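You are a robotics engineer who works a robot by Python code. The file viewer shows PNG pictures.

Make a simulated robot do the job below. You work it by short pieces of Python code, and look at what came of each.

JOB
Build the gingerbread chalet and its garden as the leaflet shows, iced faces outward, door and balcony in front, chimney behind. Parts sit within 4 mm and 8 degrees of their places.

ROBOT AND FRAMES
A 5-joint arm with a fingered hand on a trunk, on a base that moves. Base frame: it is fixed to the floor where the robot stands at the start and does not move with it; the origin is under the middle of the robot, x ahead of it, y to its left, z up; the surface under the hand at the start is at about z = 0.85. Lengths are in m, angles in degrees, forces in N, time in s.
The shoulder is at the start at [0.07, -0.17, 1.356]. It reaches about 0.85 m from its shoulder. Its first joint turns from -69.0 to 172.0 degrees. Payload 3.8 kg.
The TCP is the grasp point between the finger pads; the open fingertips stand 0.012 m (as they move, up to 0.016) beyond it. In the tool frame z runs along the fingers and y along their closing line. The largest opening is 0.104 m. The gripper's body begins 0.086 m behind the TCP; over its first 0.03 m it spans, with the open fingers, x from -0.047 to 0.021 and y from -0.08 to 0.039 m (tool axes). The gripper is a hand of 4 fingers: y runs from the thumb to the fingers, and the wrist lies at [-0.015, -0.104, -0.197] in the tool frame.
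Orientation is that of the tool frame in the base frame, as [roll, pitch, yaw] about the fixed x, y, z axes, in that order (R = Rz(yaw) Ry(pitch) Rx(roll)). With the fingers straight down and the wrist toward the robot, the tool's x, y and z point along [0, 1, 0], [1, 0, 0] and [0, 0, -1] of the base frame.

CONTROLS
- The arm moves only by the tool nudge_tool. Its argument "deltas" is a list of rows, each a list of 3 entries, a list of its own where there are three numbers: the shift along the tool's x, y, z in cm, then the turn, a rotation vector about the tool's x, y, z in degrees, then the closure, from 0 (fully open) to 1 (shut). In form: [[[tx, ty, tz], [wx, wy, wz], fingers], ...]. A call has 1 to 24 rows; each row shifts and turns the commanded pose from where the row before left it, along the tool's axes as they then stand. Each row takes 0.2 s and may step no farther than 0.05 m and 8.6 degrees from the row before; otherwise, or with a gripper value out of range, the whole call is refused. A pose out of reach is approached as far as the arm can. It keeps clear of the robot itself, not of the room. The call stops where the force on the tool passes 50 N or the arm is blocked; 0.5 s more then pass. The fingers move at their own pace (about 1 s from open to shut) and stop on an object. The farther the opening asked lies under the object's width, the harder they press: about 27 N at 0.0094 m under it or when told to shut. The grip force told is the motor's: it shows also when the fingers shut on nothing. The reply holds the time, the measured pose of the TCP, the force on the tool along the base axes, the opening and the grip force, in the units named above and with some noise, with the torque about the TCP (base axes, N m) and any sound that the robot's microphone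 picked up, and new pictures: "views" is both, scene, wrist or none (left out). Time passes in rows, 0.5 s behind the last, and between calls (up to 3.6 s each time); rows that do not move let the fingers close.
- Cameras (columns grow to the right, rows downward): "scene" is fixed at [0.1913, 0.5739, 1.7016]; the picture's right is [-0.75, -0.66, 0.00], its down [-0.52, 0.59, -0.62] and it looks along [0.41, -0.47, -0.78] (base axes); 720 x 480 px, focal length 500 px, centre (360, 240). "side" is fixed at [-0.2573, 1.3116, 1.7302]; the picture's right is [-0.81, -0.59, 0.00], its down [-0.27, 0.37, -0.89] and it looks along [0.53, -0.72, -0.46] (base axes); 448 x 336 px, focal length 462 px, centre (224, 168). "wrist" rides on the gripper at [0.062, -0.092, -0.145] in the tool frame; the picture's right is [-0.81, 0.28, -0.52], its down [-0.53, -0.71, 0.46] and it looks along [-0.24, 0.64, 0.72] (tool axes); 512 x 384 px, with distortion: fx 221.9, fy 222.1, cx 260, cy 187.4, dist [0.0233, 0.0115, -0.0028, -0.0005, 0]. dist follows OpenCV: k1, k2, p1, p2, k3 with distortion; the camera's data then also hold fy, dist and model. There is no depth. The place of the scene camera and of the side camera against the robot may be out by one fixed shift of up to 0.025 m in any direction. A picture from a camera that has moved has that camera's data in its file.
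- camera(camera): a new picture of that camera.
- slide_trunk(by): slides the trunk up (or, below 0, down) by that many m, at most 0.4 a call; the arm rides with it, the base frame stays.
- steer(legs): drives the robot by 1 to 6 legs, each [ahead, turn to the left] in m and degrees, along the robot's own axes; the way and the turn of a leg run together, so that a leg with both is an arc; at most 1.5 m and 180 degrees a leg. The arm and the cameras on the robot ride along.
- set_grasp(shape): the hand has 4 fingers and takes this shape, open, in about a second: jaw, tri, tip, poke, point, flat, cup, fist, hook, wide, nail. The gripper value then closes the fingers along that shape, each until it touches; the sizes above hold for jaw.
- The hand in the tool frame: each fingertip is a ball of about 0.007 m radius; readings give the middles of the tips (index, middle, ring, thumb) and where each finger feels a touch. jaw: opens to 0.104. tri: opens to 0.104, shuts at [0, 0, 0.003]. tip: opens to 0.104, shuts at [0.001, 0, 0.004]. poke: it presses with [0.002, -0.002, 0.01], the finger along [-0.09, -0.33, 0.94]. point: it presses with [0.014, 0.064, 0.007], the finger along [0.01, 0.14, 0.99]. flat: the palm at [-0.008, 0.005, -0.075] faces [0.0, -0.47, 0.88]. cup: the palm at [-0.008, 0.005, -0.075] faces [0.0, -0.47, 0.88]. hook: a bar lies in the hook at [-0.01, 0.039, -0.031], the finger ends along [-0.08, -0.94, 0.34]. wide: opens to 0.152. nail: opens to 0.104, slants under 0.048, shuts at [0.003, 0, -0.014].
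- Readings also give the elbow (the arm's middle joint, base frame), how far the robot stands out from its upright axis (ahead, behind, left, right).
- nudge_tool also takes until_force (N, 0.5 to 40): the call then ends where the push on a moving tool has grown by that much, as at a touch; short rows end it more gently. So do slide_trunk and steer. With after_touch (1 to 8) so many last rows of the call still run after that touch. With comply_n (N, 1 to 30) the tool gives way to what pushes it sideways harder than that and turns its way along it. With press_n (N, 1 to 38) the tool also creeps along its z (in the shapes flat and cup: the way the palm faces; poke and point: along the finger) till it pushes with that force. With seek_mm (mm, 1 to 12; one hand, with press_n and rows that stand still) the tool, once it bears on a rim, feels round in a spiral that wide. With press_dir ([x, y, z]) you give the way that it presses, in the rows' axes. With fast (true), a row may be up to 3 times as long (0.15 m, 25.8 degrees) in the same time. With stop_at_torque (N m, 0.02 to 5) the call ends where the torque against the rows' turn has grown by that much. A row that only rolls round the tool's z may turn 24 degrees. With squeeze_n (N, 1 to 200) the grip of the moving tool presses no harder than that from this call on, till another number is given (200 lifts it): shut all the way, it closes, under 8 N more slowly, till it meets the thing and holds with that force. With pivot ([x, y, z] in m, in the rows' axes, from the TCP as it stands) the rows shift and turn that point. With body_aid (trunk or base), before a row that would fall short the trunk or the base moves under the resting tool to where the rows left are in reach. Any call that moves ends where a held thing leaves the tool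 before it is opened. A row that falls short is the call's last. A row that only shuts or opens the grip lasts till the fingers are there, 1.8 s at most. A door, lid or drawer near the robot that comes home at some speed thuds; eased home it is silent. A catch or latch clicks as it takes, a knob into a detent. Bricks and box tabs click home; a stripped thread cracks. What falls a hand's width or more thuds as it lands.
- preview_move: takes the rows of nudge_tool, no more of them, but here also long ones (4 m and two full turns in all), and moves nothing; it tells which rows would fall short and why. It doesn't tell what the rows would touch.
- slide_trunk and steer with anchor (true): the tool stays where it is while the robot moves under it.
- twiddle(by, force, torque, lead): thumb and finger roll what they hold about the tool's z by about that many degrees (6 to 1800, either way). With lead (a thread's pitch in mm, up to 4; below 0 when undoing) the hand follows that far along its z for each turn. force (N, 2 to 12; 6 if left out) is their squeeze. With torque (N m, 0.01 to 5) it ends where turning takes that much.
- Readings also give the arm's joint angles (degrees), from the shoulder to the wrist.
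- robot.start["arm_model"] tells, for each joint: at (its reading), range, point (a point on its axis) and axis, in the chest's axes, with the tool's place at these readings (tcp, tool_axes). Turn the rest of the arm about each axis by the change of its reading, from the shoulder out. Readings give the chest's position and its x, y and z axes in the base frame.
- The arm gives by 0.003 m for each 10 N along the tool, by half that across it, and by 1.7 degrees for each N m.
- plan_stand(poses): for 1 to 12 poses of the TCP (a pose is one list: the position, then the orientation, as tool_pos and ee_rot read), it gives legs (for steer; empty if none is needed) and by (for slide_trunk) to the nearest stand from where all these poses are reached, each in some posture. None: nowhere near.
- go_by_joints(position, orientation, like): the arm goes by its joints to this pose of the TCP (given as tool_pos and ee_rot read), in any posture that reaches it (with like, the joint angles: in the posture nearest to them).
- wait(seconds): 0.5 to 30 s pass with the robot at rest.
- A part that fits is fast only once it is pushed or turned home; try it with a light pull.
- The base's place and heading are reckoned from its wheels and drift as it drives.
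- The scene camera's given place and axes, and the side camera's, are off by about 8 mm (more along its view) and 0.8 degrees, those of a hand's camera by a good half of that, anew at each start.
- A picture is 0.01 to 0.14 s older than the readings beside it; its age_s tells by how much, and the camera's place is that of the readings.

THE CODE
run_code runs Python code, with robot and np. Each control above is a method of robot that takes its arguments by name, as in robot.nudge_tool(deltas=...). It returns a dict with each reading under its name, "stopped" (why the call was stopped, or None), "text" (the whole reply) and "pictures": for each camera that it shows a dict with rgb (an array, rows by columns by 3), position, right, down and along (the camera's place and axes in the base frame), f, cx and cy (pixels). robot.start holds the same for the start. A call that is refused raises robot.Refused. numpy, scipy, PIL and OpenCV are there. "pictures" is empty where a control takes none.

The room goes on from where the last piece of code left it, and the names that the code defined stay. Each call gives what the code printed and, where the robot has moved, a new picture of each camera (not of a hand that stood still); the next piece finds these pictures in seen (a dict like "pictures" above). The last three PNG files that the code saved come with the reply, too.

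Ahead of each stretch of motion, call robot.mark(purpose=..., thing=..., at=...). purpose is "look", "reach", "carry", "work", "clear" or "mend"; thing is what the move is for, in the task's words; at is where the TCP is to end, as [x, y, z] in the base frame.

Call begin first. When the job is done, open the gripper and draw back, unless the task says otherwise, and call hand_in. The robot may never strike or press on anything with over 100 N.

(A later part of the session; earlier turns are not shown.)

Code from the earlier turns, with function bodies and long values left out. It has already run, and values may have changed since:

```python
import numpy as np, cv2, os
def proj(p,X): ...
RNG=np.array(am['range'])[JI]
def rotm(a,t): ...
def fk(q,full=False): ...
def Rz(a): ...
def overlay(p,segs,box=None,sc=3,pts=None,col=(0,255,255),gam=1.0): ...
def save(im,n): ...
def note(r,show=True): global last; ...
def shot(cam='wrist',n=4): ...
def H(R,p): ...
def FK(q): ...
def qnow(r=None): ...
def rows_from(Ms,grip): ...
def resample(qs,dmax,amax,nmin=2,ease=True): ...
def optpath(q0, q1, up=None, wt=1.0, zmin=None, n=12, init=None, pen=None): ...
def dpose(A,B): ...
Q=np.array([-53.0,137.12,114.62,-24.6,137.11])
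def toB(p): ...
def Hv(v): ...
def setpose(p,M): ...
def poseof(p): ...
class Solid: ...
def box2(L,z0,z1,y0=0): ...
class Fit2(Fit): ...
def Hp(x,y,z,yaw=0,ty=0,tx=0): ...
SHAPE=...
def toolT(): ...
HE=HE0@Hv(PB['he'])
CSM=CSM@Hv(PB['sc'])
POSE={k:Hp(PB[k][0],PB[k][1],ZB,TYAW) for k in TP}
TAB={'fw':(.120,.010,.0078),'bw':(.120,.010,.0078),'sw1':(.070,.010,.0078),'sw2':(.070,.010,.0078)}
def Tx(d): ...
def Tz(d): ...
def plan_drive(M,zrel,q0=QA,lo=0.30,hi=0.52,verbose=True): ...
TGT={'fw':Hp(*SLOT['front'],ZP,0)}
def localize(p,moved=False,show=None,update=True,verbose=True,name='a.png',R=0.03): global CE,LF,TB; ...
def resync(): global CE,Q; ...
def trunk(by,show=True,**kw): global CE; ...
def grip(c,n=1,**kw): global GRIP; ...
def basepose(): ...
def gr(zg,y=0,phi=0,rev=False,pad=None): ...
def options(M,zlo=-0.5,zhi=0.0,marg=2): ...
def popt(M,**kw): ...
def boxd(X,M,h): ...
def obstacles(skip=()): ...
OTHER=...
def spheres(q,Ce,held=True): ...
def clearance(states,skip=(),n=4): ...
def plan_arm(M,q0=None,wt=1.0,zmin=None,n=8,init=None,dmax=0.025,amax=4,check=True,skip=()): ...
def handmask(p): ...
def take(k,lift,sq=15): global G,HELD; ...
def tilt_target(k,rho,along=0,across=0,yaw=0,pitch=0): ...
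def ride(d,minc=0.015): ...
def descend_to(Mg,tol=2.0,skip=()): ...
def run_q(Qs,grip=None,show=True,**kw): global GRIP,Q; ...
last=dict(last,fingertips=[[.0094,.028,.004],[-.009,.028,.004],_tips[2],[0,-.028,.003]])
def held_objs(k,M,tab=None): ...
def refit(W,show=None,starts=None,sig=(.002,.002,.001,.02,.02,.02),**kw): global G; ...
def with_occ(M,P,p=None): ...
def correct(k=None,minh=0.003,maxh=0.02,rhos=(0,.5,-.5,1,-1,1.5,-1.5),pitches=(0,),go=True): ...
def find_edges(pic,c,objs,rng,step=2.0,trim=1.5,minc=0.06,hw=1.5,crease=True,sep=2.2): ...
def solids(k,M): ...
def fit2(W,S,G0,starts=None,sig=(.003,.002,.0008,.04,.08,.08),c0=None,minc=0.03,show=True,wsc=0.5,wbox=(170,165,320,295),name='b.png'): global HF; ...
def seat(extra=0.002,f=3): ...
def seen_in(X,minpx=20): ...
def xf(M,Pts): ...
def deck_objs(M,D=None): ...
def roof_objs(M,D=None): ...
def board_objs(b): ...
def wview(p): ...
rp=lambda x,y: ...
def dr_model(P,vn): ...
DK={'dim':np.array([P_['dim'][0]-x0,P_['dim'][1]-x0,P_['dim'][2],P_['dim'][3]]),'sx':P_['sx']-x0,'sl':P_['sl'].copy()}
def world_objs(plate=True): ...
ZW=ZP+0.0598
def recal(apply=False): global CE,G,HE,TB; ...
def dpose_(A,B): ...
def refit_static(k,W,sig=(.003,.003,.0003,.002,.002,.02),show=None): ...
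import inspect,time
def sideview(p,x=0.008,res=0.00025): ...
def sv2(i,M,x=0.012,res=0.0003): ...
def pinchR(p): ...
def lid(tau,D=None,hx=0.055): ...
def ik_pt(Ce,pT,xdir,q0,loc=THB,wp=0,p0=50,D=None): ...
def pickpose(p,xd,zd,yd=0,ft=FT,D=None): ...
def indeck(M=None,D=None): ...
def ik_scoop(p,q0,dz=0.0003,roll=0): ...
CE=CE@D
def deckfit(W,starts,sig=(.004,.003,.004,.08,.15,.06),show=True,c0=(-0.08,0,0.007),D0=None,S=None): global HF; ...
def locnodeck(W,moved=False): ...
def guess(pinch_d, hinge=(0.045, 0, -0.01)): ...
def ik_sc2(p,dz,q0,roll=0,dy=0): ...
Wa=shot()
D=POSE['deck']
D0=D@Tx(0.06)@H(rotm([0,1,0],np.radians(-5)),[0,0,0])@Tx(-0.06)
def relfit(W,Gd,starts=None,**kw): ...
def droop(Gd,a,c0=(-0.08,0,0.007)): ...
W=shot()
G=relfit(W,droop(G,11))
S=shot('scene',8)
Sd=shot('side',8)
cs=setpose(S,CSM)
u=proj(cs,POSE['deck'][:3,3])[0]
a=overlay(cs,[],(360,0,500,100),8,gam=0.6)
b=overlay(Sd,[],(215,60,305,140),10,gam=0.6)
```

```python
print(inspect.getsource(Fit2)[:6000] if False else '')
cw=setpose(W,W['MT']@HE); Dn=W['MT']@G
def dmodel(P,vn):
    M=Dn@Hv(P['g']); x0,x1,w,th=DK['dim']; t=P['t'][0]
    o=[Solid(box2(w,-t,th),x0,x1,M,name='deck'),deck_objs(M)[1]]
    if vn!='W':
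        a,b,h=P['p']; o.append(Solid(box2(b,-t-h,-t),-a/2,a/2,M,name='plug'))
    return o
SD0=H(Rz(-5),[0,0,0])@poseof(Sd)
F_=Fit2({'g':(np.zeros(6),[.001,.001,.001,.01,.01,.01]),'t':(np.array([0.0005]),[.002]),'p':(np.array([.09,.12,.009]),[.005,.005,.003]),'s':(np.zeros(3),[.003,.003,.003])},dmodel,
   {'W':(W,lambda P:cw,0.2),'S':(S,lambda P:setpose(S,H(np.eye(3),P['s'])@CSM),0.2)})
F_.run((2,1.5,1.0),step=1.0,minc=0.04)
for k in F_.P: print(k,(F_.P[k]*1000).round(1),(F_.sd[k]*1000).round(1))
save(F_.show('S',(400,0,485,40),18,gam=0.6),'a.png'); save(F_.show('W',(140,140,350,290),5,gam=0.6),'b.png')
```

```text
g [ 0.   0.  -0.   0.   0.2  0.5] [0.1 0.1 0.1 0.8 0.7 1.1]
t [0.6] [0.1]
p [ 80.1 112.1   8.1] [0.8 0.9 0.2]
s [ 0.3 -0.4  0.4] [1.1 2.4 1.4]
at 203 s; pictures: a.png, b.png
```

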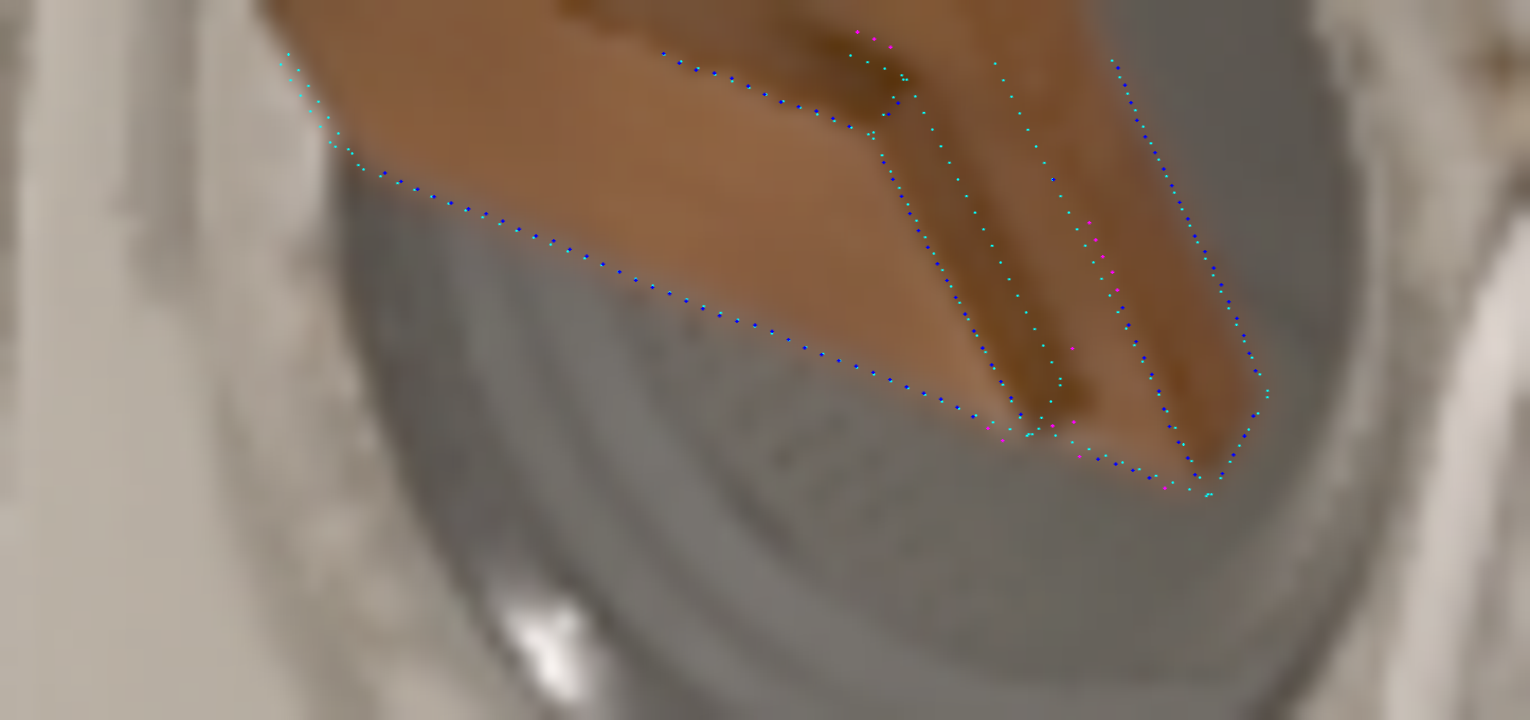

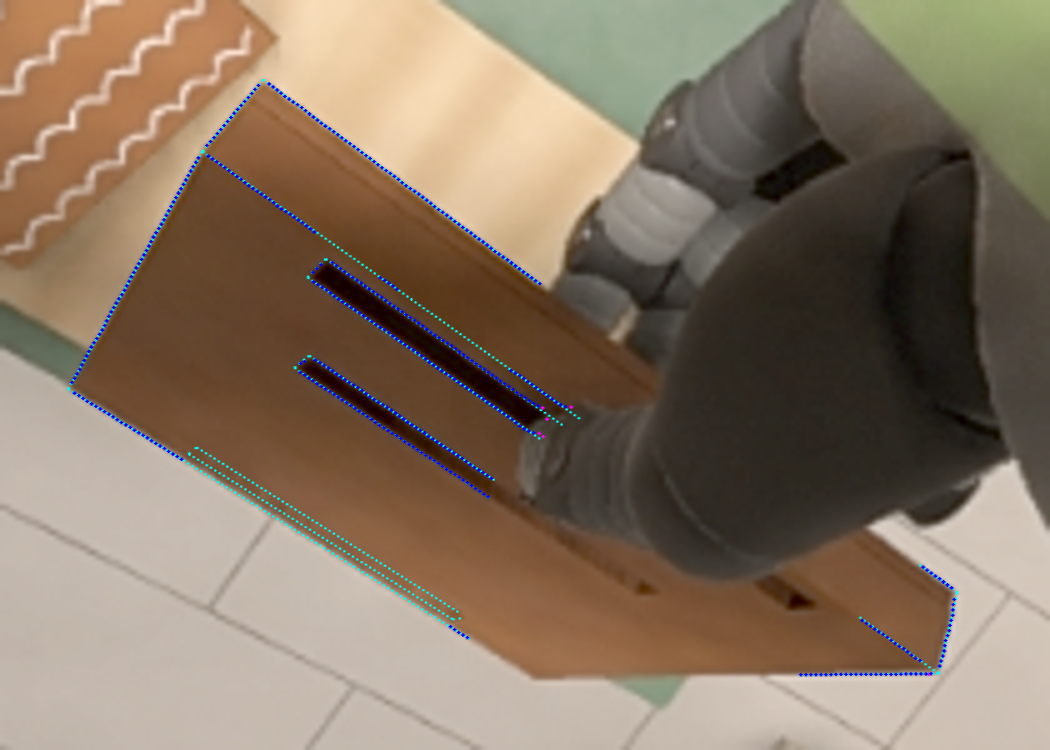

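```python
DK['dim'][3]=0.0152; G=G@Tz(-0.0006); POSE['deck']=toolT()@G; HELD='deck'; TAB['deck']=(0.12,0.009,0.09)
FL=np.array(last['fingertips'])[:2].mean(0); FD=xf(np.linalg.inv(G),FL); print(FL,FD,basepose())
xd=np.linalg.inv(G)[:3,0]; print('tool x in floor',xd)
for d in (-0.11,-0.09,-0.07,-0.05,-0.03,0):
  for cz in (1.3,1.35,1.4,1.44):
    Ce=CE@Tx(d); Ce=Tz(cz-Ce[2,3])@Ce; q=np.array([45,25,50,-95,-110.]); out=[]
    for tau in (0,15,30,47):
        q,e,p=ik_pt(Ce,xf(lid(tau),FD),lid(tau)[:3,:3]@xd,q,loc=FL); out.append((p,e,np.minimum(q-RNG[:,0],RNG[:,1]-q).min(),q))
    if max(o[1] for o in out)<0.3: print(d,cz,'p',[round(o[0]) for o in out],'e %.1f'%max(o[1] for o in out),'marg',round(min(o[2] for o in out)),out[0][3].round(0),out[-1][3].round(0))
```

```text
[-0.0001  0.0185  0.0027] [-0.0794 -0.0013 -0.0039] [ 0.06  -0.662  1.356 86.731]
tool x in floor [ 0.036  -0.998   0.0528]
-0.09 1.3 p [47, 49, 50, 48] e 0.3 marg 17 [  65.   25.   19.  -84. -118.] [  70.   29.   28.  -95. -124.]
-0.07 1.3 p [52, 54, 55, 56] e 0.0 marg 12 [  52.   25.   43.  -94. -115.] [  56.   30.   52. -103. -121.]
-0.07 1.35 p [51, 53, 55, 56] e 0.0 marg 19 [  55.   24.   29.  -83. -115.] [  53.   29.   49.  -96. -119.]
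-0.05 1.3 p [56, 57, 58, 59] e 0.0 marg 9 [  45.   26.   56.  -99. -114.] [  49.   31.   64. -106. -120.]
-0.05 1.35 p [55, 56, 58, 60] e 0.0 marg 15 [  44.   25.   47.  -90. -113.] [  46.   30.   60. -100. -118.]
-0.05 1.4 p [52, 55, 57, 59] e 0.0 marg 23 [  49.   24.   29.  -77. -113.] [  44.   29.   54.  -92. -116.]
-0.03 1.3 p [58, 59, 61, 63] e 0.0 marg 6 [  39.   27.   65. -102. -113.] [  44.   32.   73. -109. -118.]
-0.03 1.35 p [57, 59, 61, 63] e 0.0 marg 13 [  38.   25.   57.  -93. -111.] [  40.   31.   69. -102. -116.]
-0.03 1.4 p [56, 58, 60, 62] e 0.0 marg 20 [  39.   24.   45.  -83. -111.] [  37.   30.   64.  -95. -114.]
-0.03 1.44 p [53, 56, 59, 61] e 0.0 marg 26 [  45.   23.   28.  -72. -112.] [  37.   29.   57.  -88. -113.]
0 1.3 p [61, 63, 65, 67] e 0.0 marg 4 [  31.   28.   76. -105. -110.] [  36.   35.   84. -111. -116.]
0 1.35 p [60, 62, 64, 67] e 0.0 marg 10 [  30.   27.   69.  -97. -109.] [  32.   33.   80. -105. -113.]
0 1.4 p [59, 61, 63, 66] e 0.0 marg 17 [  30.   25.   60.  -88. -108.] [  29.   32.   75.  -98. -111.]
0 1.44 p [57, 59, 62, 65] e 0.0 marg 23 [  32.   24.   49.  -80. -109.] [  29.   30.   69.  -92. -110.]
at 203 s; pictures: none, as the robot has not moved
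```

```python
CZ=1.40; Ce=Tz(CZ-CE[2,3])@CE
tau=36.0
Dh=Tz(0.022)@lid(tau)
qh,e,p=ik_pt(Ce,xf(Dh,FD),Dh[:3,:3]@xd,np.array([29,32,75,-98,-111.]),loc=FL); print(qh.round(1),e,p)
def pen(q,p,R):
    R=Ce[:3,:3]@R; pp=np.degrees(np.arccos(-R[2,2])); return np.array([R[2,0]*40,max(0,pp-66)*0.5,max(0,46-pp)*0.5])
qs=optpath(Q,qh,wt=0,zmin=fk(qh)[0][2]-0.001,n=12,pen=pen); Qs=resample(qs,0.025,5.0); print(len(Qs)-1)
for x in Qs[::2]:
    M=Ce@FK(x); D=M@G; print(x.round(0),M[:3,3].round(3),'p %.0f roll %.0f'%(np.degrees(np.arccos(-M[2,2])),np.degrees(np.arcsin(M[2,0]))),'foot',xf(D@np.eye(4),[0.06,0,0]).round(3))
G_=G; G=droop(G_,4); c=clearance([(x,Ce) for x in Qs],n=6); G=G_
```

```text
[  29.8   30.4   76.5 -100.8 -111.1] 1.1079283132542402e-07 64.56598561992301
22
[  78.   67.   16. -105.  -68.] [ 0.8   -0.459  1.216] p 49 roll -0 foot [ 0.794 -0.542  1.097]
[  74.   64.   18. -106.  -69.] [ 0.793 -0.442  1.209] p 52 roll -0 foot [ 0.793 -0.531  1.094]
[  67.   59.   24. -108.  -72.] [ 0.779 -0.405  1.191] p 57 roll 0 foot [ 0.794 -0.503  1.084]
[  61.   54.   31. -109.  -74.] [ 0.764 -0.368  1.171] p 61 roll 0 foot [ 0.796 -0.468  1.071]
[  55.   49.   38. -110.  -78.] [ 0.746 -0.332  1.15 ] p 63 roll 0 foot [ 0.797 -0.429  1.055]
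[  50.   45.   45. -109.  -81.] [ 0.728 -0.3    1.131] p 64 roll 0 foot [ 0.795 -0.389  1.038]
[  46.   42.   52. -109.  -86.] [ 0.708 -0.272  1.113] p 65 roll 0 foot [ 0.791 -0.348  1.02 ]
[  42.   39.   58. -107.  -91.] [ 0.688 -0.246  1.096] p 65 roll -0 foot [ 0.783 -0.307  1.004]
[  38.   36.   64. -106.  -96.] [ 0.667 -0.224  1.08 ] p 65 roll -0 foot [ 0.771 -0.268  0.988]
[  35.   34.   70. -104. -101.] [ 0.646 -0.204  1.066] p 65 roll -0 foot [ 0.755 -0.229  0.973]
[  31.   32.   74. -102. -108.] [ 0.623 -0.188  1.052] p 65 roll 1 foot [ 0.736 -0.195  0.959]
[  30.   30.   77. -101. -111.] [ 0.612 -0.181  1.045] p 65 roll 1 foot [ 0.724 -0.18   0.952]
clear: [('bw', 0.015, 22), ('sw1', 0.019, 22), ('sw2', 0.019, 22), ('leaflet', 0.064, 14), ('table', 0.075, 22), ('fw', 0.076, 22)]
at 203 s; pictures: none, as the robot has not moved
```

```python
trunk(1.408-CE[2,3]); run_q(Qs); print(last.get('touch'),last['grip_force'],last['moment'])
W=shot(); G0=G.copy(); G=droop(G,3); localize(W,show=True); G=relfit(W,G); POSE['deck']=toolT()@G; indeck()
def lidstate():
    D=np.linalg.inv(TGT['deck'])@toolT()@G
    print('hinge pts vs wall edge mm (x,y,z)',((xf(D,[[0.055,-0.07,0],[0.055,0.07,0]])-[[0.055,-0.07,0],[0.055,0.07,0]])*1000).round(1).tolist(),'tilt %.1f'%np.degrees(np.arcsin(-D[2,0])),'centre',(D[:3,3]*1000).round(1),'yaw %.1f'%np.degrees(np.arctan2(-D[0,1],D[1,1])))
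lidstate()
```

```text
trunk 0.0519 F [0.2, 0.2, -2.9] M [0.13, 0.02, -0.02] gap 0.0126 up left 0.08  
arm 22 rows; joints-cmd [ 0.5 -0.   0.1 -0.5 -0.2] F [-0.8, 0.2, -2.9] gap 0.0116 
[[0.0087, 0.0139, 0.0045], [-0.008, 0.0146, 0.0037], None, [0.0012, -0.0029, -0.0013]] 16.1 [-0.04, 0.18, -0.01]
loc d [-0.3  1.5 -0.6  0.  -0.4 -0.5] sd [0.1 0.1 0.1 0.3 0.5 0.1] n 741 res 0.17 inl 0.83 | vs plan [-0.43  3.35  1.28 -0.02  0.13  0.05] tcp [ 0.6125 -0.1783  1.0544]
deck d [  0.3   0.1   0.2 -33.8   6.   18.3] sd [0.1 0.  0.1 0.9 0.7 1.2] n 253 res 0.18 tilt 37.6 roll -0.8
tips in floor frame mm [[-77.9, -10.1, -3.6], [-78.9, 6.8, -4.0], [-151.0, 22.5, 2.8], [-83.5, -1.3, 18.4]] p 102.0 xaxis [ 0.015 -1.     0.021]
hinge pts vs wall edge mm (x,y,z) [[0.5, 5.2, 29.8], [-4.4, 5.1, 27.8]] tilt 37.6 centre [ 9.5  4.1 62.3] yaw 2.0
at 210 s; pictures: scene, wrist, side, a.png, c.png
```

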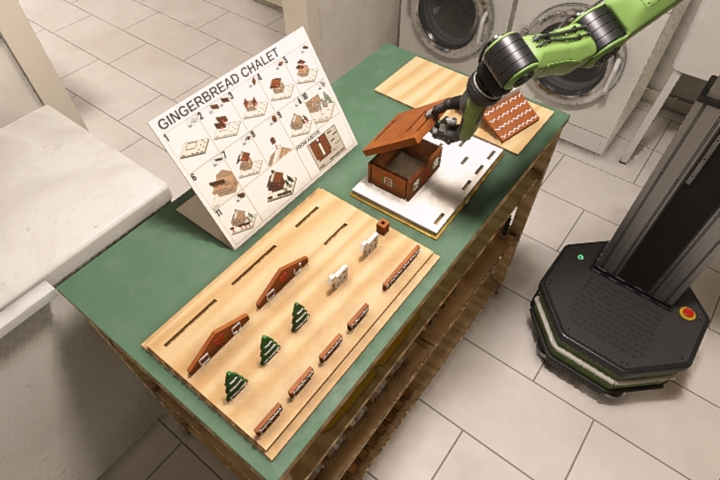

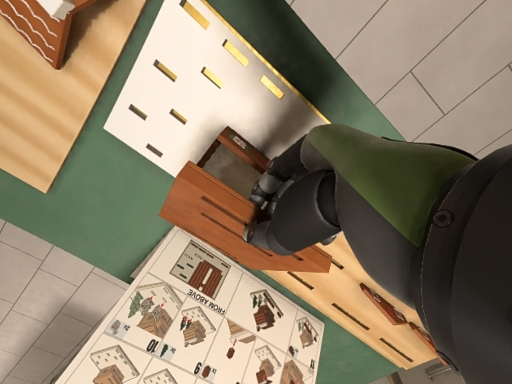

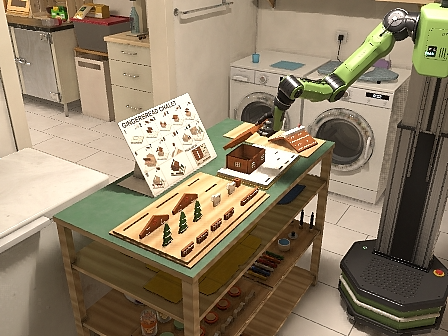

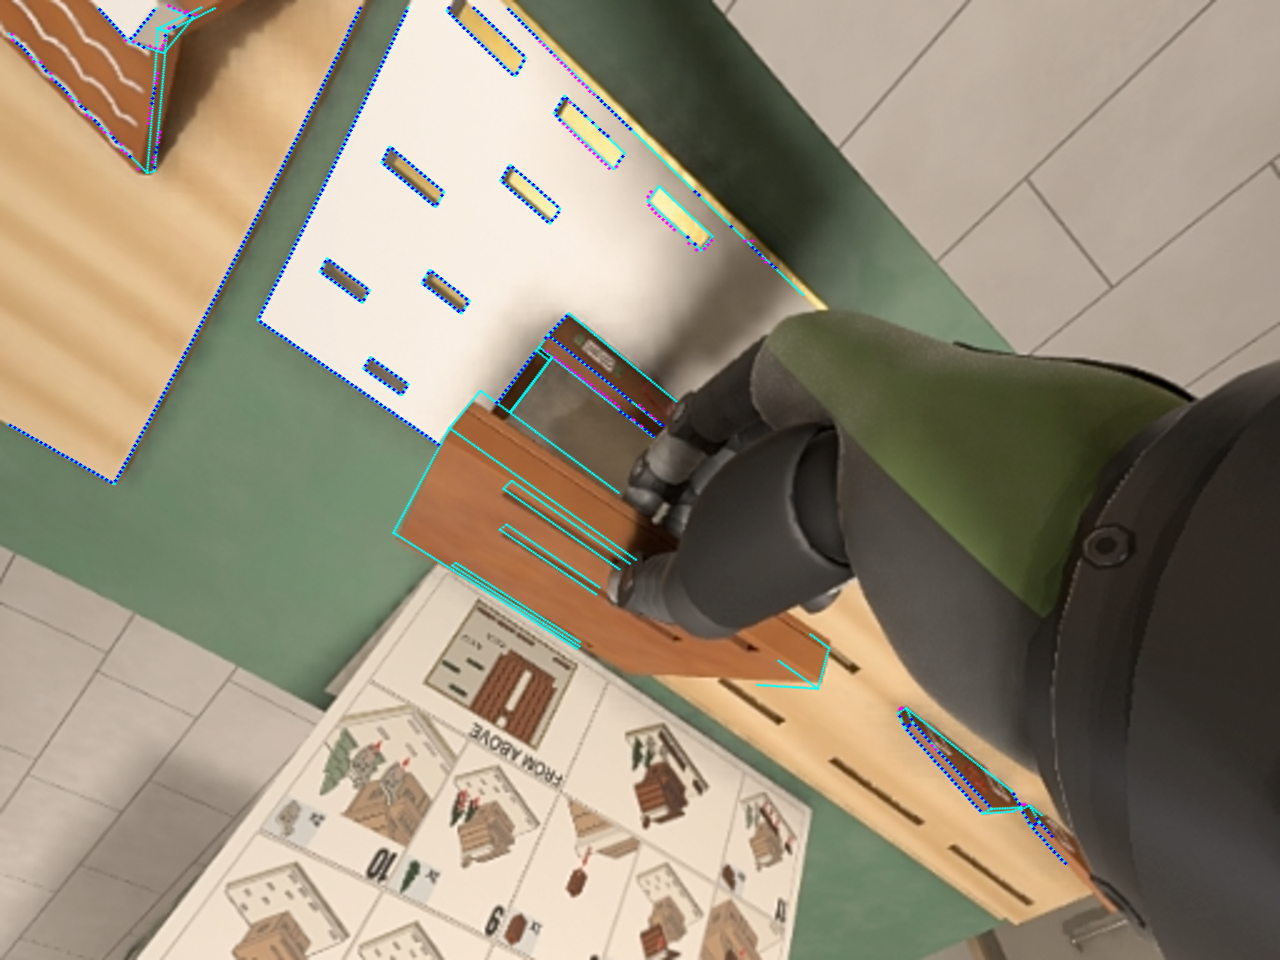

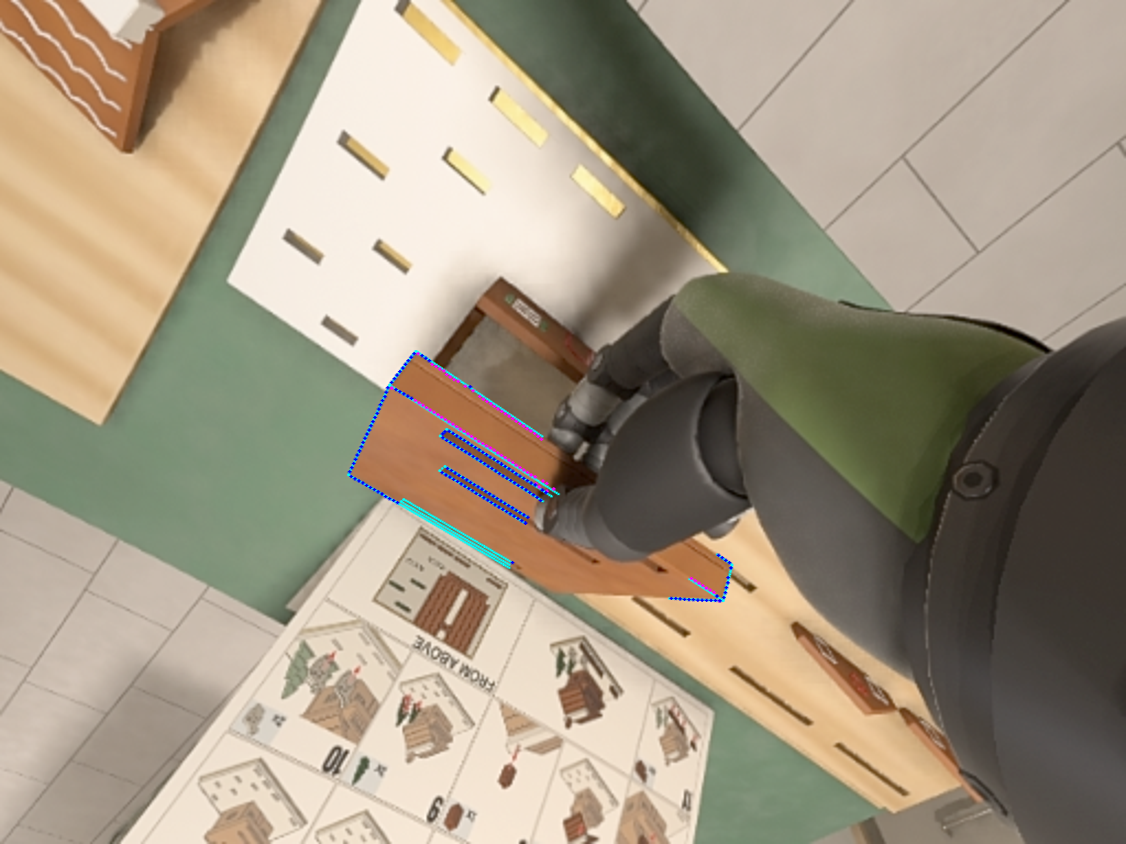

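```python
def arcq(Ds,q0=None):
    Gi=np.linalg.inv(G); FL=np.array(last['fingertips'])[:2].mean(0); FD=xf(Gi,FL); xd=Gi[:3,0]; qs=[Q]
    for D in Ds:
        q,e,p=ik_pt(CE,xf(D,FD),D[:3,:3]@xd,qs[-1],loc=FL); assert e<0.05; qs.append(q); print('  q',q.round(1),'p %.1f'%p)
    return qs
qs=arcq([Tz(0.015)@lid(37.6),Tz(0.006)@lid(37.6),lid(37.6),lid(34)])
run_q(resample(qs,0.007,3),until_force=8); print(last.get('touch'),last['grip_force'],last['moment'])
W=shot(); G=droop(G,-3.5); localize(W); G=relfit(W,G); POSE['deck']=toolT()@G; indeck(); lidstate()
S=shot('scene',6); save(overlay(setpose(S,CSM),[],(350,80,490,210),6,gam=0.7),'a.png')
```

```text
q [  29.7   30.2   74.8  -99.2 -108.8] p 64.3
  q [  29.4   29.9   73.6  -97.8 -108.5] p 64.1
  q [  29.3   29.7   72.8  -96.9 -108.4] p 64.0
  q [  29.    29.1   72.3  -96.5 -108. ] p 63.4
arm 8 rows; joints-cmd [-0.6  0.1  0.7  0.3  0.2] F [0.3, 0.5, -3.6] gap 0.0114 
[[0.0099, 0.0144, 0.0038], [-0.008, 0.015, 0.0038], None, [0.0009, -0.0025, -0.0018]] 16.0 [-0.03, 0.08, -0.01]
loc d [ 0.6 -0.5 -0.2  1.8 -0.1  0.4] sd [0.1 0.1 0.1 0.5 0.4 0.2] n 744 res 0.16 inl 0.86 | vs plan [ 0.11 -1.24 -0.18  0.37 -0.28  0.14] tcp [ 0.6102 -0.1824  1.0185]
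deck d [ -0.1  -0.1  -0.1   0.6 -11.8  -6.8] sd [0.1 0.  0.1 1.  0.8 1.2] n 265 res 0.22 tilt 34.1 roll 0.1
tips in floor frame mm [[-78.5, -10.0, -3.7], [-78.6, 7.1, -3.9], [-151.2, 22.1, 8.0], [-83.8, -1.5, 19.3]] p 97.9 xaxis [ 0.023 -1.     0.02 ]
hinge pts vs wall edge mm (x,y,z) [[0.3, -1.6, -0.9], [0.9, -1.6, -0.8]] tilt 34.1 centre [10.1 -1.5 30. ] yaw -0.2
at 212 s; pictures: scene, wrist, side, c.png, a.png
```

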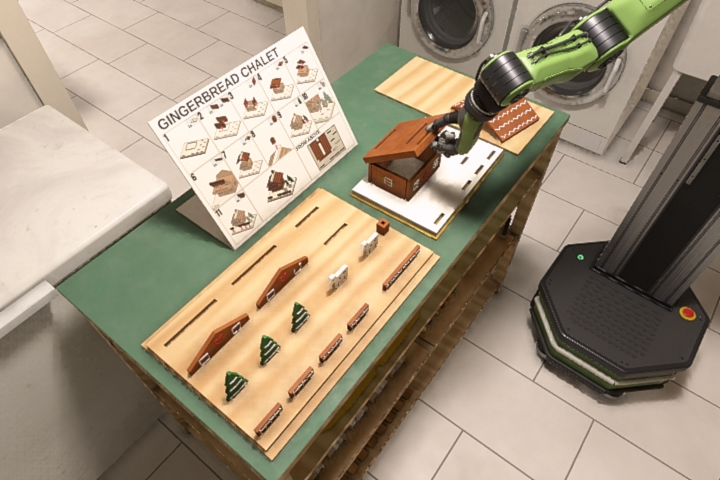

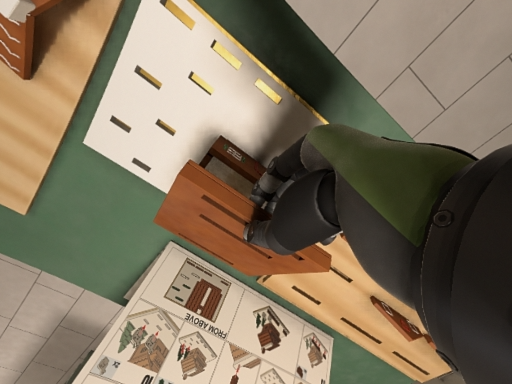

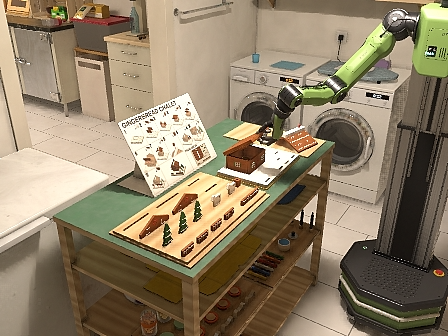

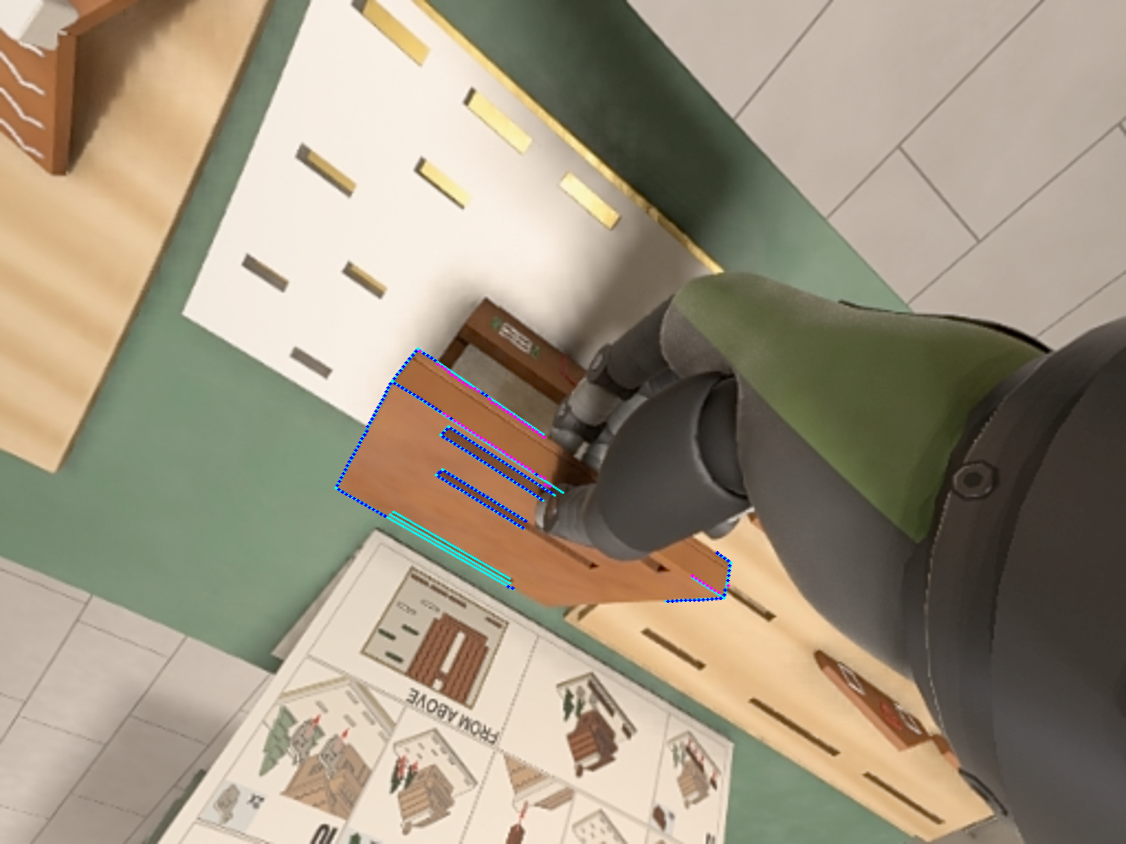

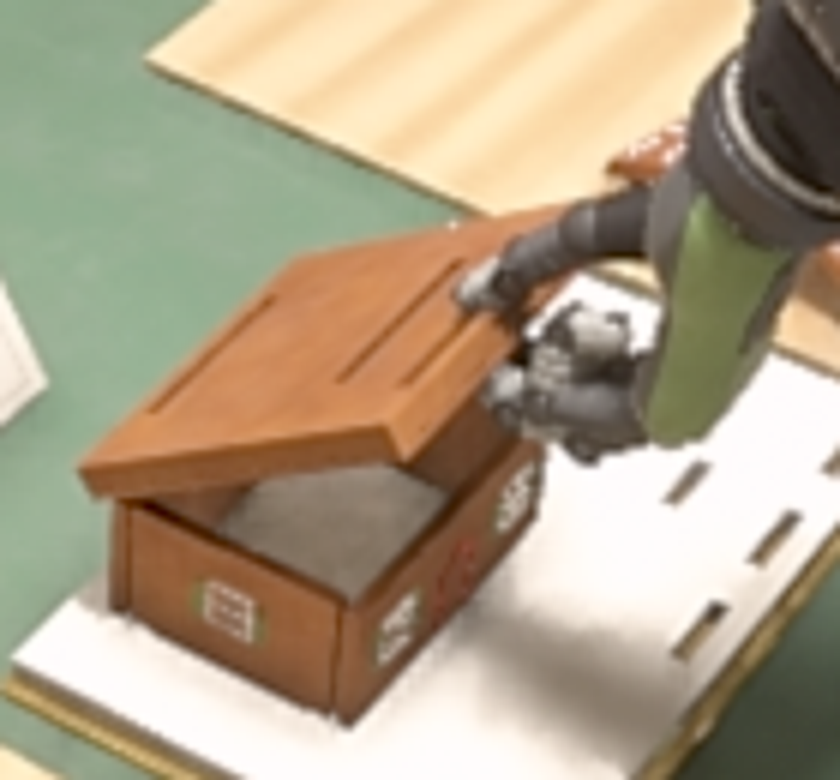

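```python
qs=arcq([H(np.eye(3),[0.0,0.0006,-0.0005])@lid(t) for t in (30,25,20)])
run_q(resample(qs,0.006,3),until_force=8,squeeze_n=3.5); print(last.get('touch'),last['grip_force'],last['moment'])
W=shot(); G=droop(G,-15); localize(W); G=relfit(W,G,starts=[[dx,0,0,0,np.radians(a),0] for a in(-2,0,2) for dx in(-.002,.002,.005)]); POSE['deck']=toolT()@G; indeck(); lidstate()
```

```text
q [  28.5   28.4   72.   -95.6 -107.8] p 62.9
  q [  28.3   27.7   70.9  -94.6 -107.5] p 62.3
  q [  28.2   27.1   69.4  -93.4 -107.2] p 61.6
arm 8 rows; joints-cmd [ 0.1  0.1 -0.2 -0.5 -0.3] F [-0.1, -0.4, -1.1] gap 0.0135 
[[0.0094, 0.0144, 0.002], [-0.008, 0.0134, 0.0021], None, [0.001, -0.0018, 0.0049]] 3.8 [-0.01, -0.03, 0.02]
loc d [-0.2  0.5  0.5  0.3  1.1 -0.1] sd [0.1 0.1 0.1 0.2 0.7 0.1] n 721 res 0.19 inl 0.94 | vs plan [ 1.02 -1.46  0.84 -0.6   0.09 -0.05] tcp [ 0.5971 -0.1819  0.9898]
deck d [  1.3   0.2   0.5  17.1 -27.3   6.9] sd [0.1 0.  0.1 1.1 0.6 0.8] n 436 res 0.15 tilt 19.8 roll -0.0
tips in floor frame mm [[-82.8, -10.2, -5.3], [-83.2, 7.7, -6.8], [-145.7, 23.8, 27.9], [-81.4, -1.5, 19.5]] p 81.3 xaxis [ 0.021 -0.999  0.03 ]
hinge pts vs wall edge mm (x,y,z) [[5.3, -1.0, -0.3], [5.6, -1.0, -0.4]] tilt 19.8 centre [ 8.7 -0.9 18.3] yaw -0.1
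at 215 s; pictures: scene, wrist, side, c.png
```

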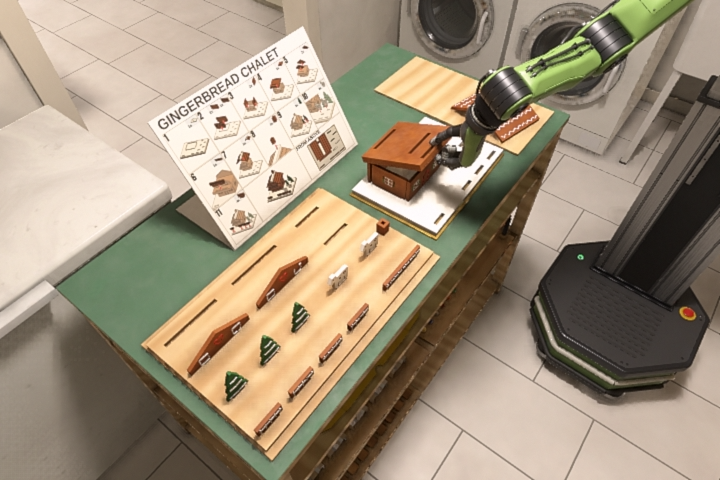

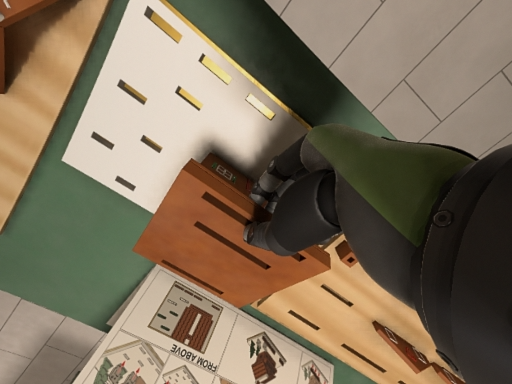

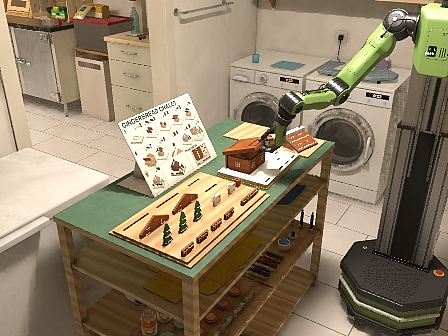

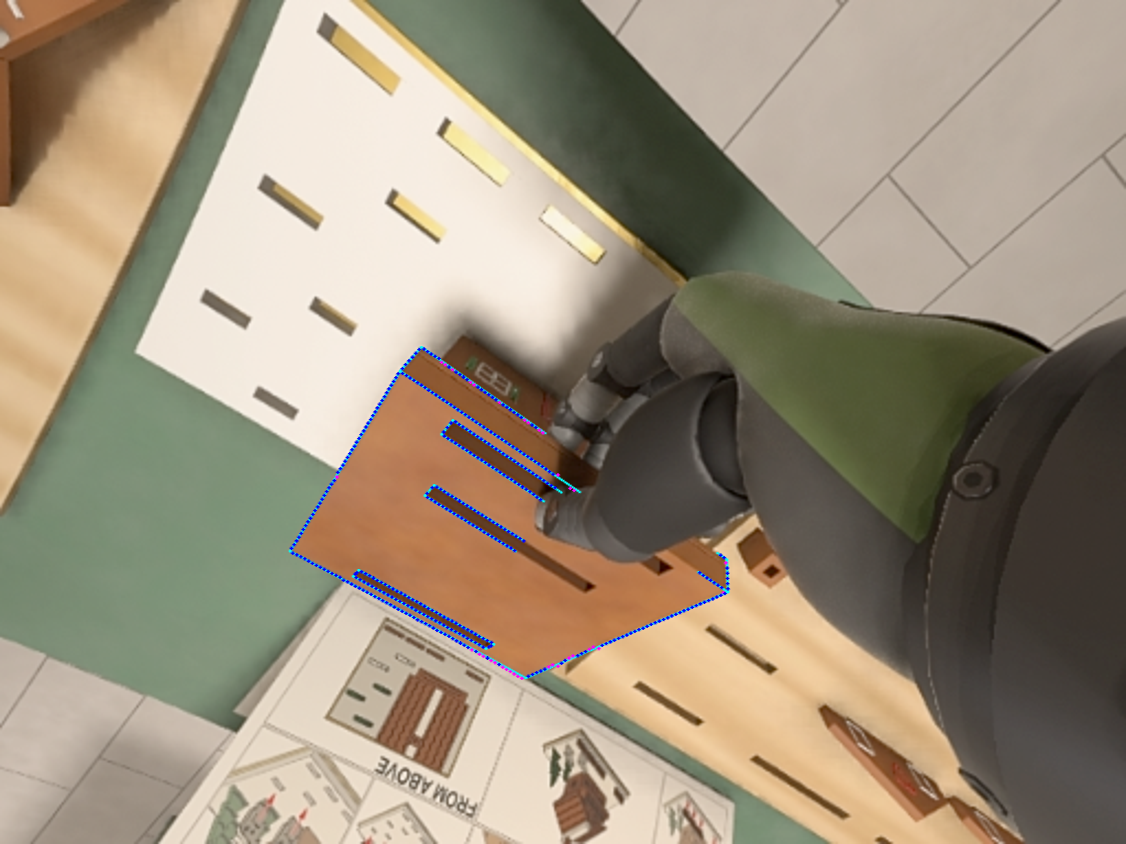

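```python
Gi=np.linalg.inv(G); FL=np.array(last['fingertips'])[:2].mean(0); FD=xf(Gi,FL); xd=Gi[:3,0]; print(FL,FD)
qs=[Q]; gs=[]
for t,dx,g in ((19.5,0.003,1),(19,0.0005,1),(18,0,1),(17,0,.75),(16,0,.75),(13.5,0,.75),(11,0,.75),(8.5,0,.75),(6,0,.75),(4,0,.75),(2,0,.75),(0.5,0,.75),(-0.7,0,.75)):
    D=H(np.eye(3),[dx,0.0015,-0.0003])@lid(t); fd=FD+[-0.007*np.radians(19.8-t)*1.1,0,(-0.0007 if g<1 else 0)]; fl=FL if g==1 else np.array([0,0.0198,0.0035])
    q,e,p=ik_pt(CE,xf(D,fd),D[:3,:3]@xd,qs[-1],loc=fl); assert e<0.05; qs.append(q); gs.append(g)
print(np.round(qs[-1],1),p)
rows=rows_from([FK(q) for q in qs],np.array(gs)); pv=robot.preview_move(deltas=rows); assert 'every row is in reach' in pv['text']
r=note(robot.nudge_tool(deltas=rows,until_force=6),False); GRIP=0.75; print(r['stopped'],r['ft_force'],r['finger_gap'],r.get('touch'),r.get('sound'))
Q=qnow() if r['stopped'] else qs[-1].copy(); resync()
HELD=None; POSE['deck']=TGT['deck'].copy()
W=shot(); locnodeck(W); POSE['deck']=deckfit(W,[[dx,0,0,0,np.radians(a),0] for a in(0,3) for dx in(-.003,0,.003)]); indeck(); print(dpose(TGT['deck'],POSE['deck']))
S=shot('scene',6); save(overlay(setpose(S,CSM),[],(350,80,490,210),6,gam=0.7),'a.png')
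```

```text
[-0.0003  0.0202  0.0042] [-0.083  -0.0013 -0.0061]
[  29.3   24.5   59.7  -86.8 -106.5] 58.5603127741094
None [-0.6, 0.3, 0.3] 0.0267 None None
loc d [ 1.   0.2  0.2 -0.5  0.3 -0.2] sd [0.1 0.1 0.1 0.3 0.6 0.2] n 695 res 0.20 inl 0.89 | vs plan [-0.89  2.16 -0.58  0.36  0.11 -0.14] tcp [ 0.5834 -0.1772  0.9387]
deck d [ -0.9   2.1   0.7  -2.2  -5.  -15.3] sd [0.1 0.  0.1 1.2 0.8 0.6] n 513 res 0.19 tilt -0.3 roll -0.1
tips in floor frame mm [[-84.6, -7.4, -10.1], [-85.9, 9.6, -11.3], [-122.5, 24.5, 43.8], [-64.2, 1.4, 24.8]] p 58.2 xaxis [ 0.034 -0.999  0.022]
[-0.92  0.82  1.07 -0.13 -0.29 -0.87]
at 219 s; pictures: scene, wrist, side, c.png, a.png
```

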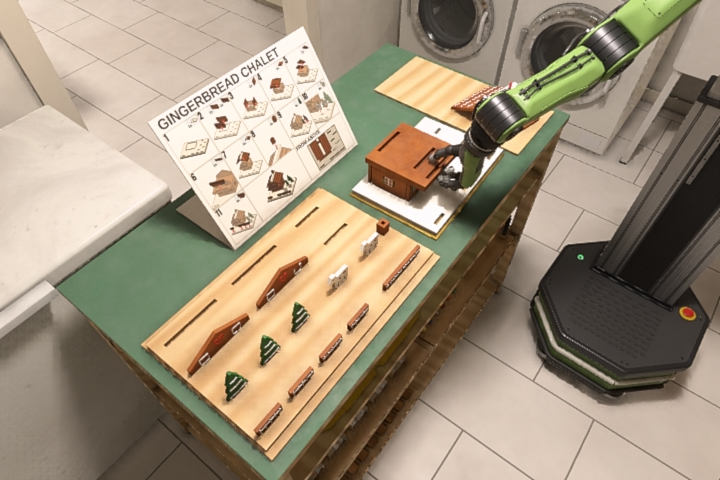

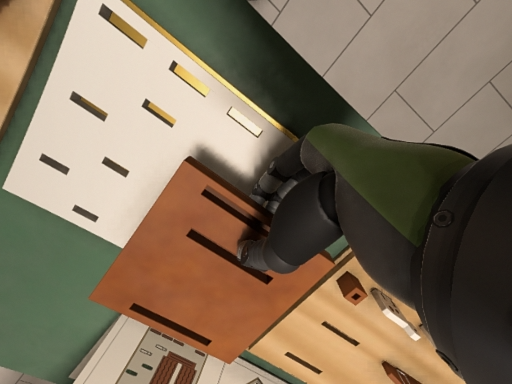

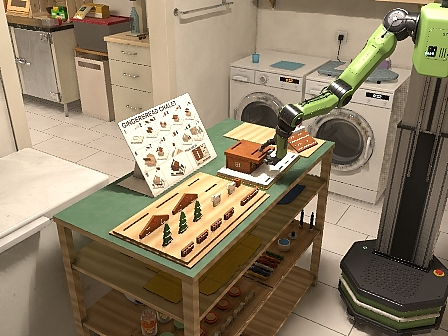

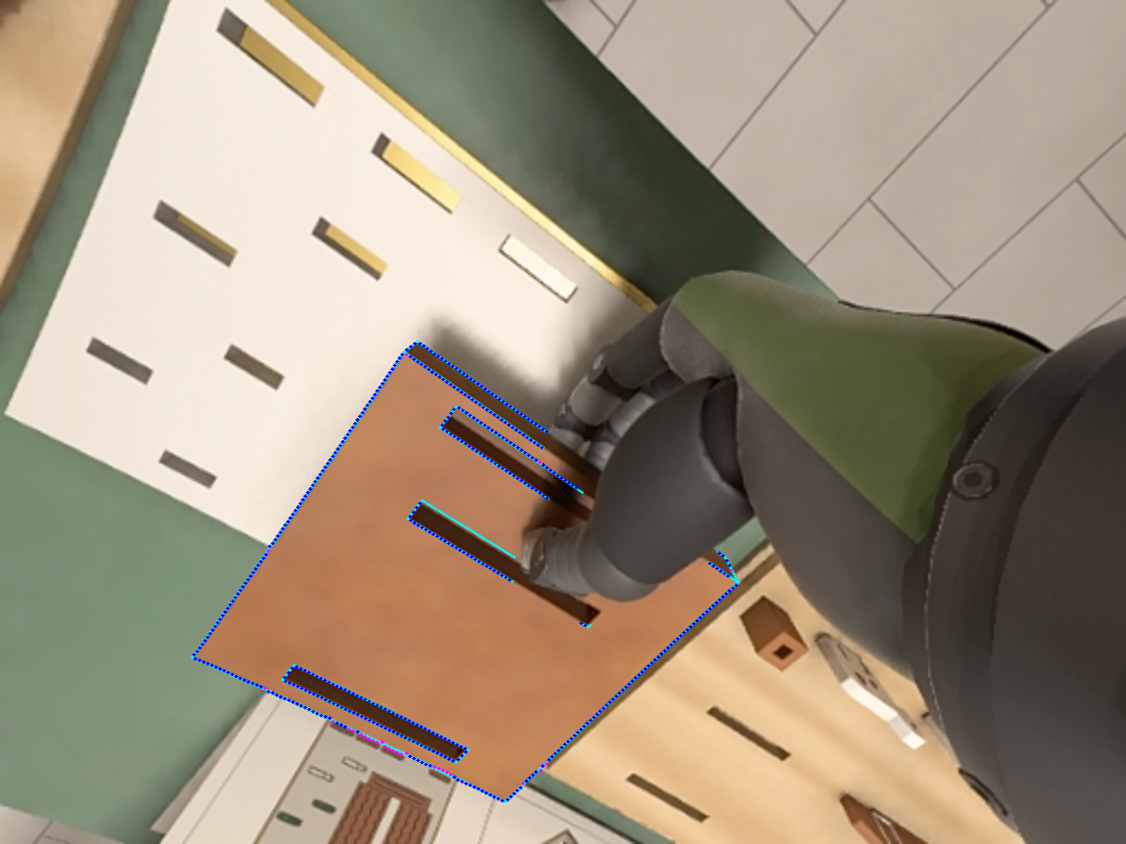

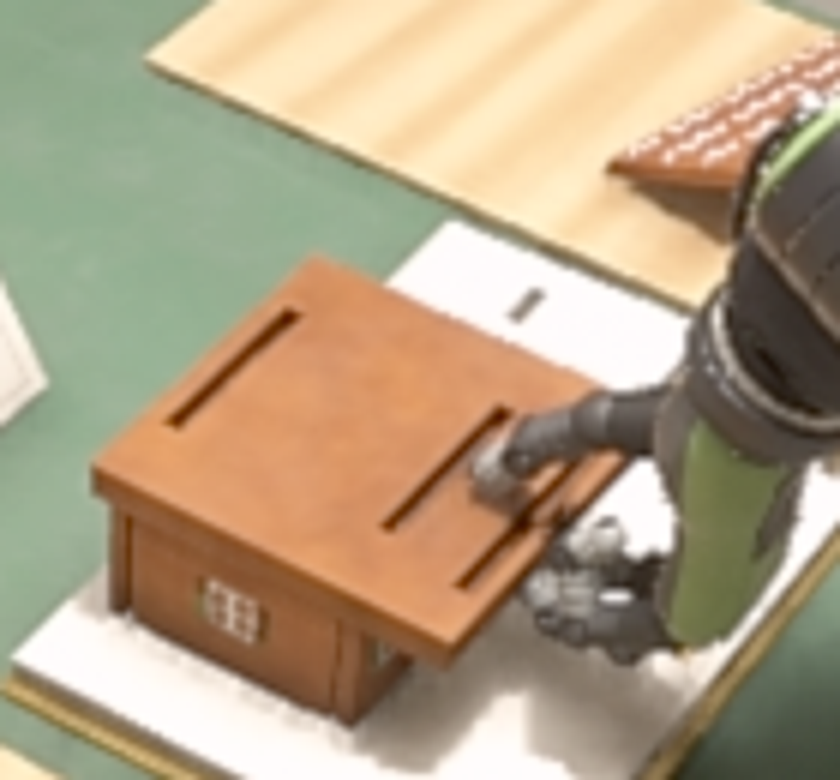

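```python
def set_deck_targets():
    D=POSE['deck']; D=Hp(*D[:3,3],np.arctan2(D[1,0],D[0,0])); zt=DK['dim'][3]
    TGT['g1']=D@Hp(-0.0469,0,zt); TGT['g2']=D@Hp(0.0469,0,zt,np.pi); TGT['rail']=D@Hp(-0.0837,0,zt)
POSE['deck'][2,3]=ZW+0.0005; POSE['deck']=Hp(*POSE['deck'][:3,3],np.arctan2(POSE['deck'][1,0],POSE['deck'][0,0])); set_deck_targets()
TAB.update(g1=(0.080,0.0119,0.0078),g2=(0.080,0.0119,0.0078),rail=(0.100,0.0119,0.0078))
print(SHAPE['g1'],SHAPE['rail'],SHAPE['fe1'],POSE['g1'].round(4),POSE['g2'].round(4),OTHER)
Mg=POSE['g1']@gr(0.034); d,qg=plan_drive(Mg,-0.42)
FL=np.array([0,0.0198,0.0035]); p0=xf(toolT(),FL); xd=toolT()[:3,0]; qs=[Q]
for dv in ([-0.012,0,-0.001],[-0.026,0,0],[-0.036,0,0.015],[-0.038,0,0.04]):
    q,e,p=ik_pt(CE,p0+dv,xd,qs[-1],loc=FL); qs.append(q); print(q.round(1),round(e,2),round(p))
Q1=resample(qs,0.012,4,ease=False)
qs2=optpath(Q1[-1],qg,wt=0,zmin=fk(qg)[0][2]-0.003,n=12)
Q2=resample(qs2,0.04,7.8,ease=False); print(len(Q1),len(Q2))
for x in Q2[::3]: print(x.round(0),(CE@FK(x))[:3,3].round(3))
clearance([(x,CE) for x in Q1],n=3); clearance([(x,CE) for x in Q2],n=5); clearance([(qg,CE@Tx(s_)) for s_ in np.linspace(0,d,30)])
```

```text
[[(-0.0698, 0), (0.0698, 0), (0.0698, 0.014), (0, 0.0484), (-0.0698, 0.014)]] [[(-0.0602, 0), (0.0602, 0), (0.0602, 0.0215), (-0.0602, 0.0215)]] [[(-0.028, 0), (0.028, 0), (0.028, 0.021), (-0.028, 0.021)]] [[ 0.9996  0.0296  0.      0.6954]
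 [-0.0296  0.9996  0.      0.3791]
 [ 0.      0.      1.      0.8715]
 [ 0.      0.      0.      1.    ]] [[ 0.9996  0.0296  0.      0.6903]
 [-0.0296  0.9996  0.      0.2141]
 [ 0.      0.      1.      0.8715]
 [ 0.      0.      0.      1.    ]] {'tr': (array([[ 0.9996,  0.0296,  0.    ,  0.61  ],
       [-0.0296,  0.9996,  0.    ,  0.34  ],
       [ 0.    ,  0.    ,  1.    ,  0.91  ],
       [ 0.    ,  0.    ,  0.    ,  1.    ]]), array([0.008, 0.11 , 0.038])), 'sh': (array([[ 0.9996,  0.0296,  0.    ,  0.606 ],
       [-0.0296,  0.9996,  0.    ,  0.085 ],
       [ 0.    ,  0.    ,  1.    ,  0.895 ],
       [ 0.    ,  0.    ,  0.    ,  1.    ]]), array([0.015, 0.115, 0.027])), 'roof': (array([[ 1.   ,  0.   ,  0.   ,  0.59 ],
       [ 0.   ,  1.   ,  0.   , -0.52 ],
       [ 0.   ,  0.   ,  1.   ,  0.895],
       [ 0.   ,  0.   ,  0.   ,  1.   ]]), array([0.11 , 0.1  , 0.045])), 'deck': (array([[ 1.  ,  0.  ,  0.  ,  0.81],
       [ 0.  ,  1.  ,  0.  , -0.52],
       [ 0.  ,  0.  ,  1.  ,  0.87],
       [ 0.  ,  0.  ,  0.  ,  1.  ]]), array([0.08, 0.08, 0.02]))}
drive 0.583 q [ 24.  39.  67. -85.  74.] zrel -0.424 xrel 0.492 yrel -0.575
[  28.9   23.5   61.   -87.6 -105.7] 0.0 58
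[  28.2   22.5   63.4  -89.5 -105. ] 0.0 57
[  27.6   22.2   67.8  -93.4 -104.7] 0.0 57
[  27.8   22.8   72.4  -98.  -105. ] 0.0 57
9 27
[  28.   23.   72.  -98. -105.] [ 0.546 -0.177  0.979]
[ 28.  24.  72. -95. -85.] [ 0.557 -0.183  0.981]
[ 28.  26.  71. -92. -64.] [ 0.569 -0.188  0.983]
[ 28.  28.  70. -90. -44.] [ 0.581 -0.192  0.985]
[ 28.  30.  70. -88. -24.] [ 0.594 -0.196  0.985]
[ 27.  33.  69. -87.  -3.] [ 0.607 -0.198  0.986]
[ 27.  35.  69. -86.  18.] [ 0.621 -0.2    0.985]
[ 26.  37.  68. -85.  39.] [ 0.636 -0.201  0.984]
[ 24.  38.  68. -85.  60.] [ 0.652 -0.202  0.983]
clear: [('deck', 0.001, 2), ('fw', 0.021, 0), ('table', 0.037, 2)]
clear: [('deck', 0.012, 7), ('fw', 0.034, 14), ('bw', 0.049, 26), ('sw1', 0.05, 26), ('sw2', 0.057, 14)]
clear: [('deck', 0.026, 4), ('sw2', 0.042, 4), ('bw', 0.046, 5), ('fw', 0.049, 0)]
at 219 s; pictures: none, as the robot has not moved
```

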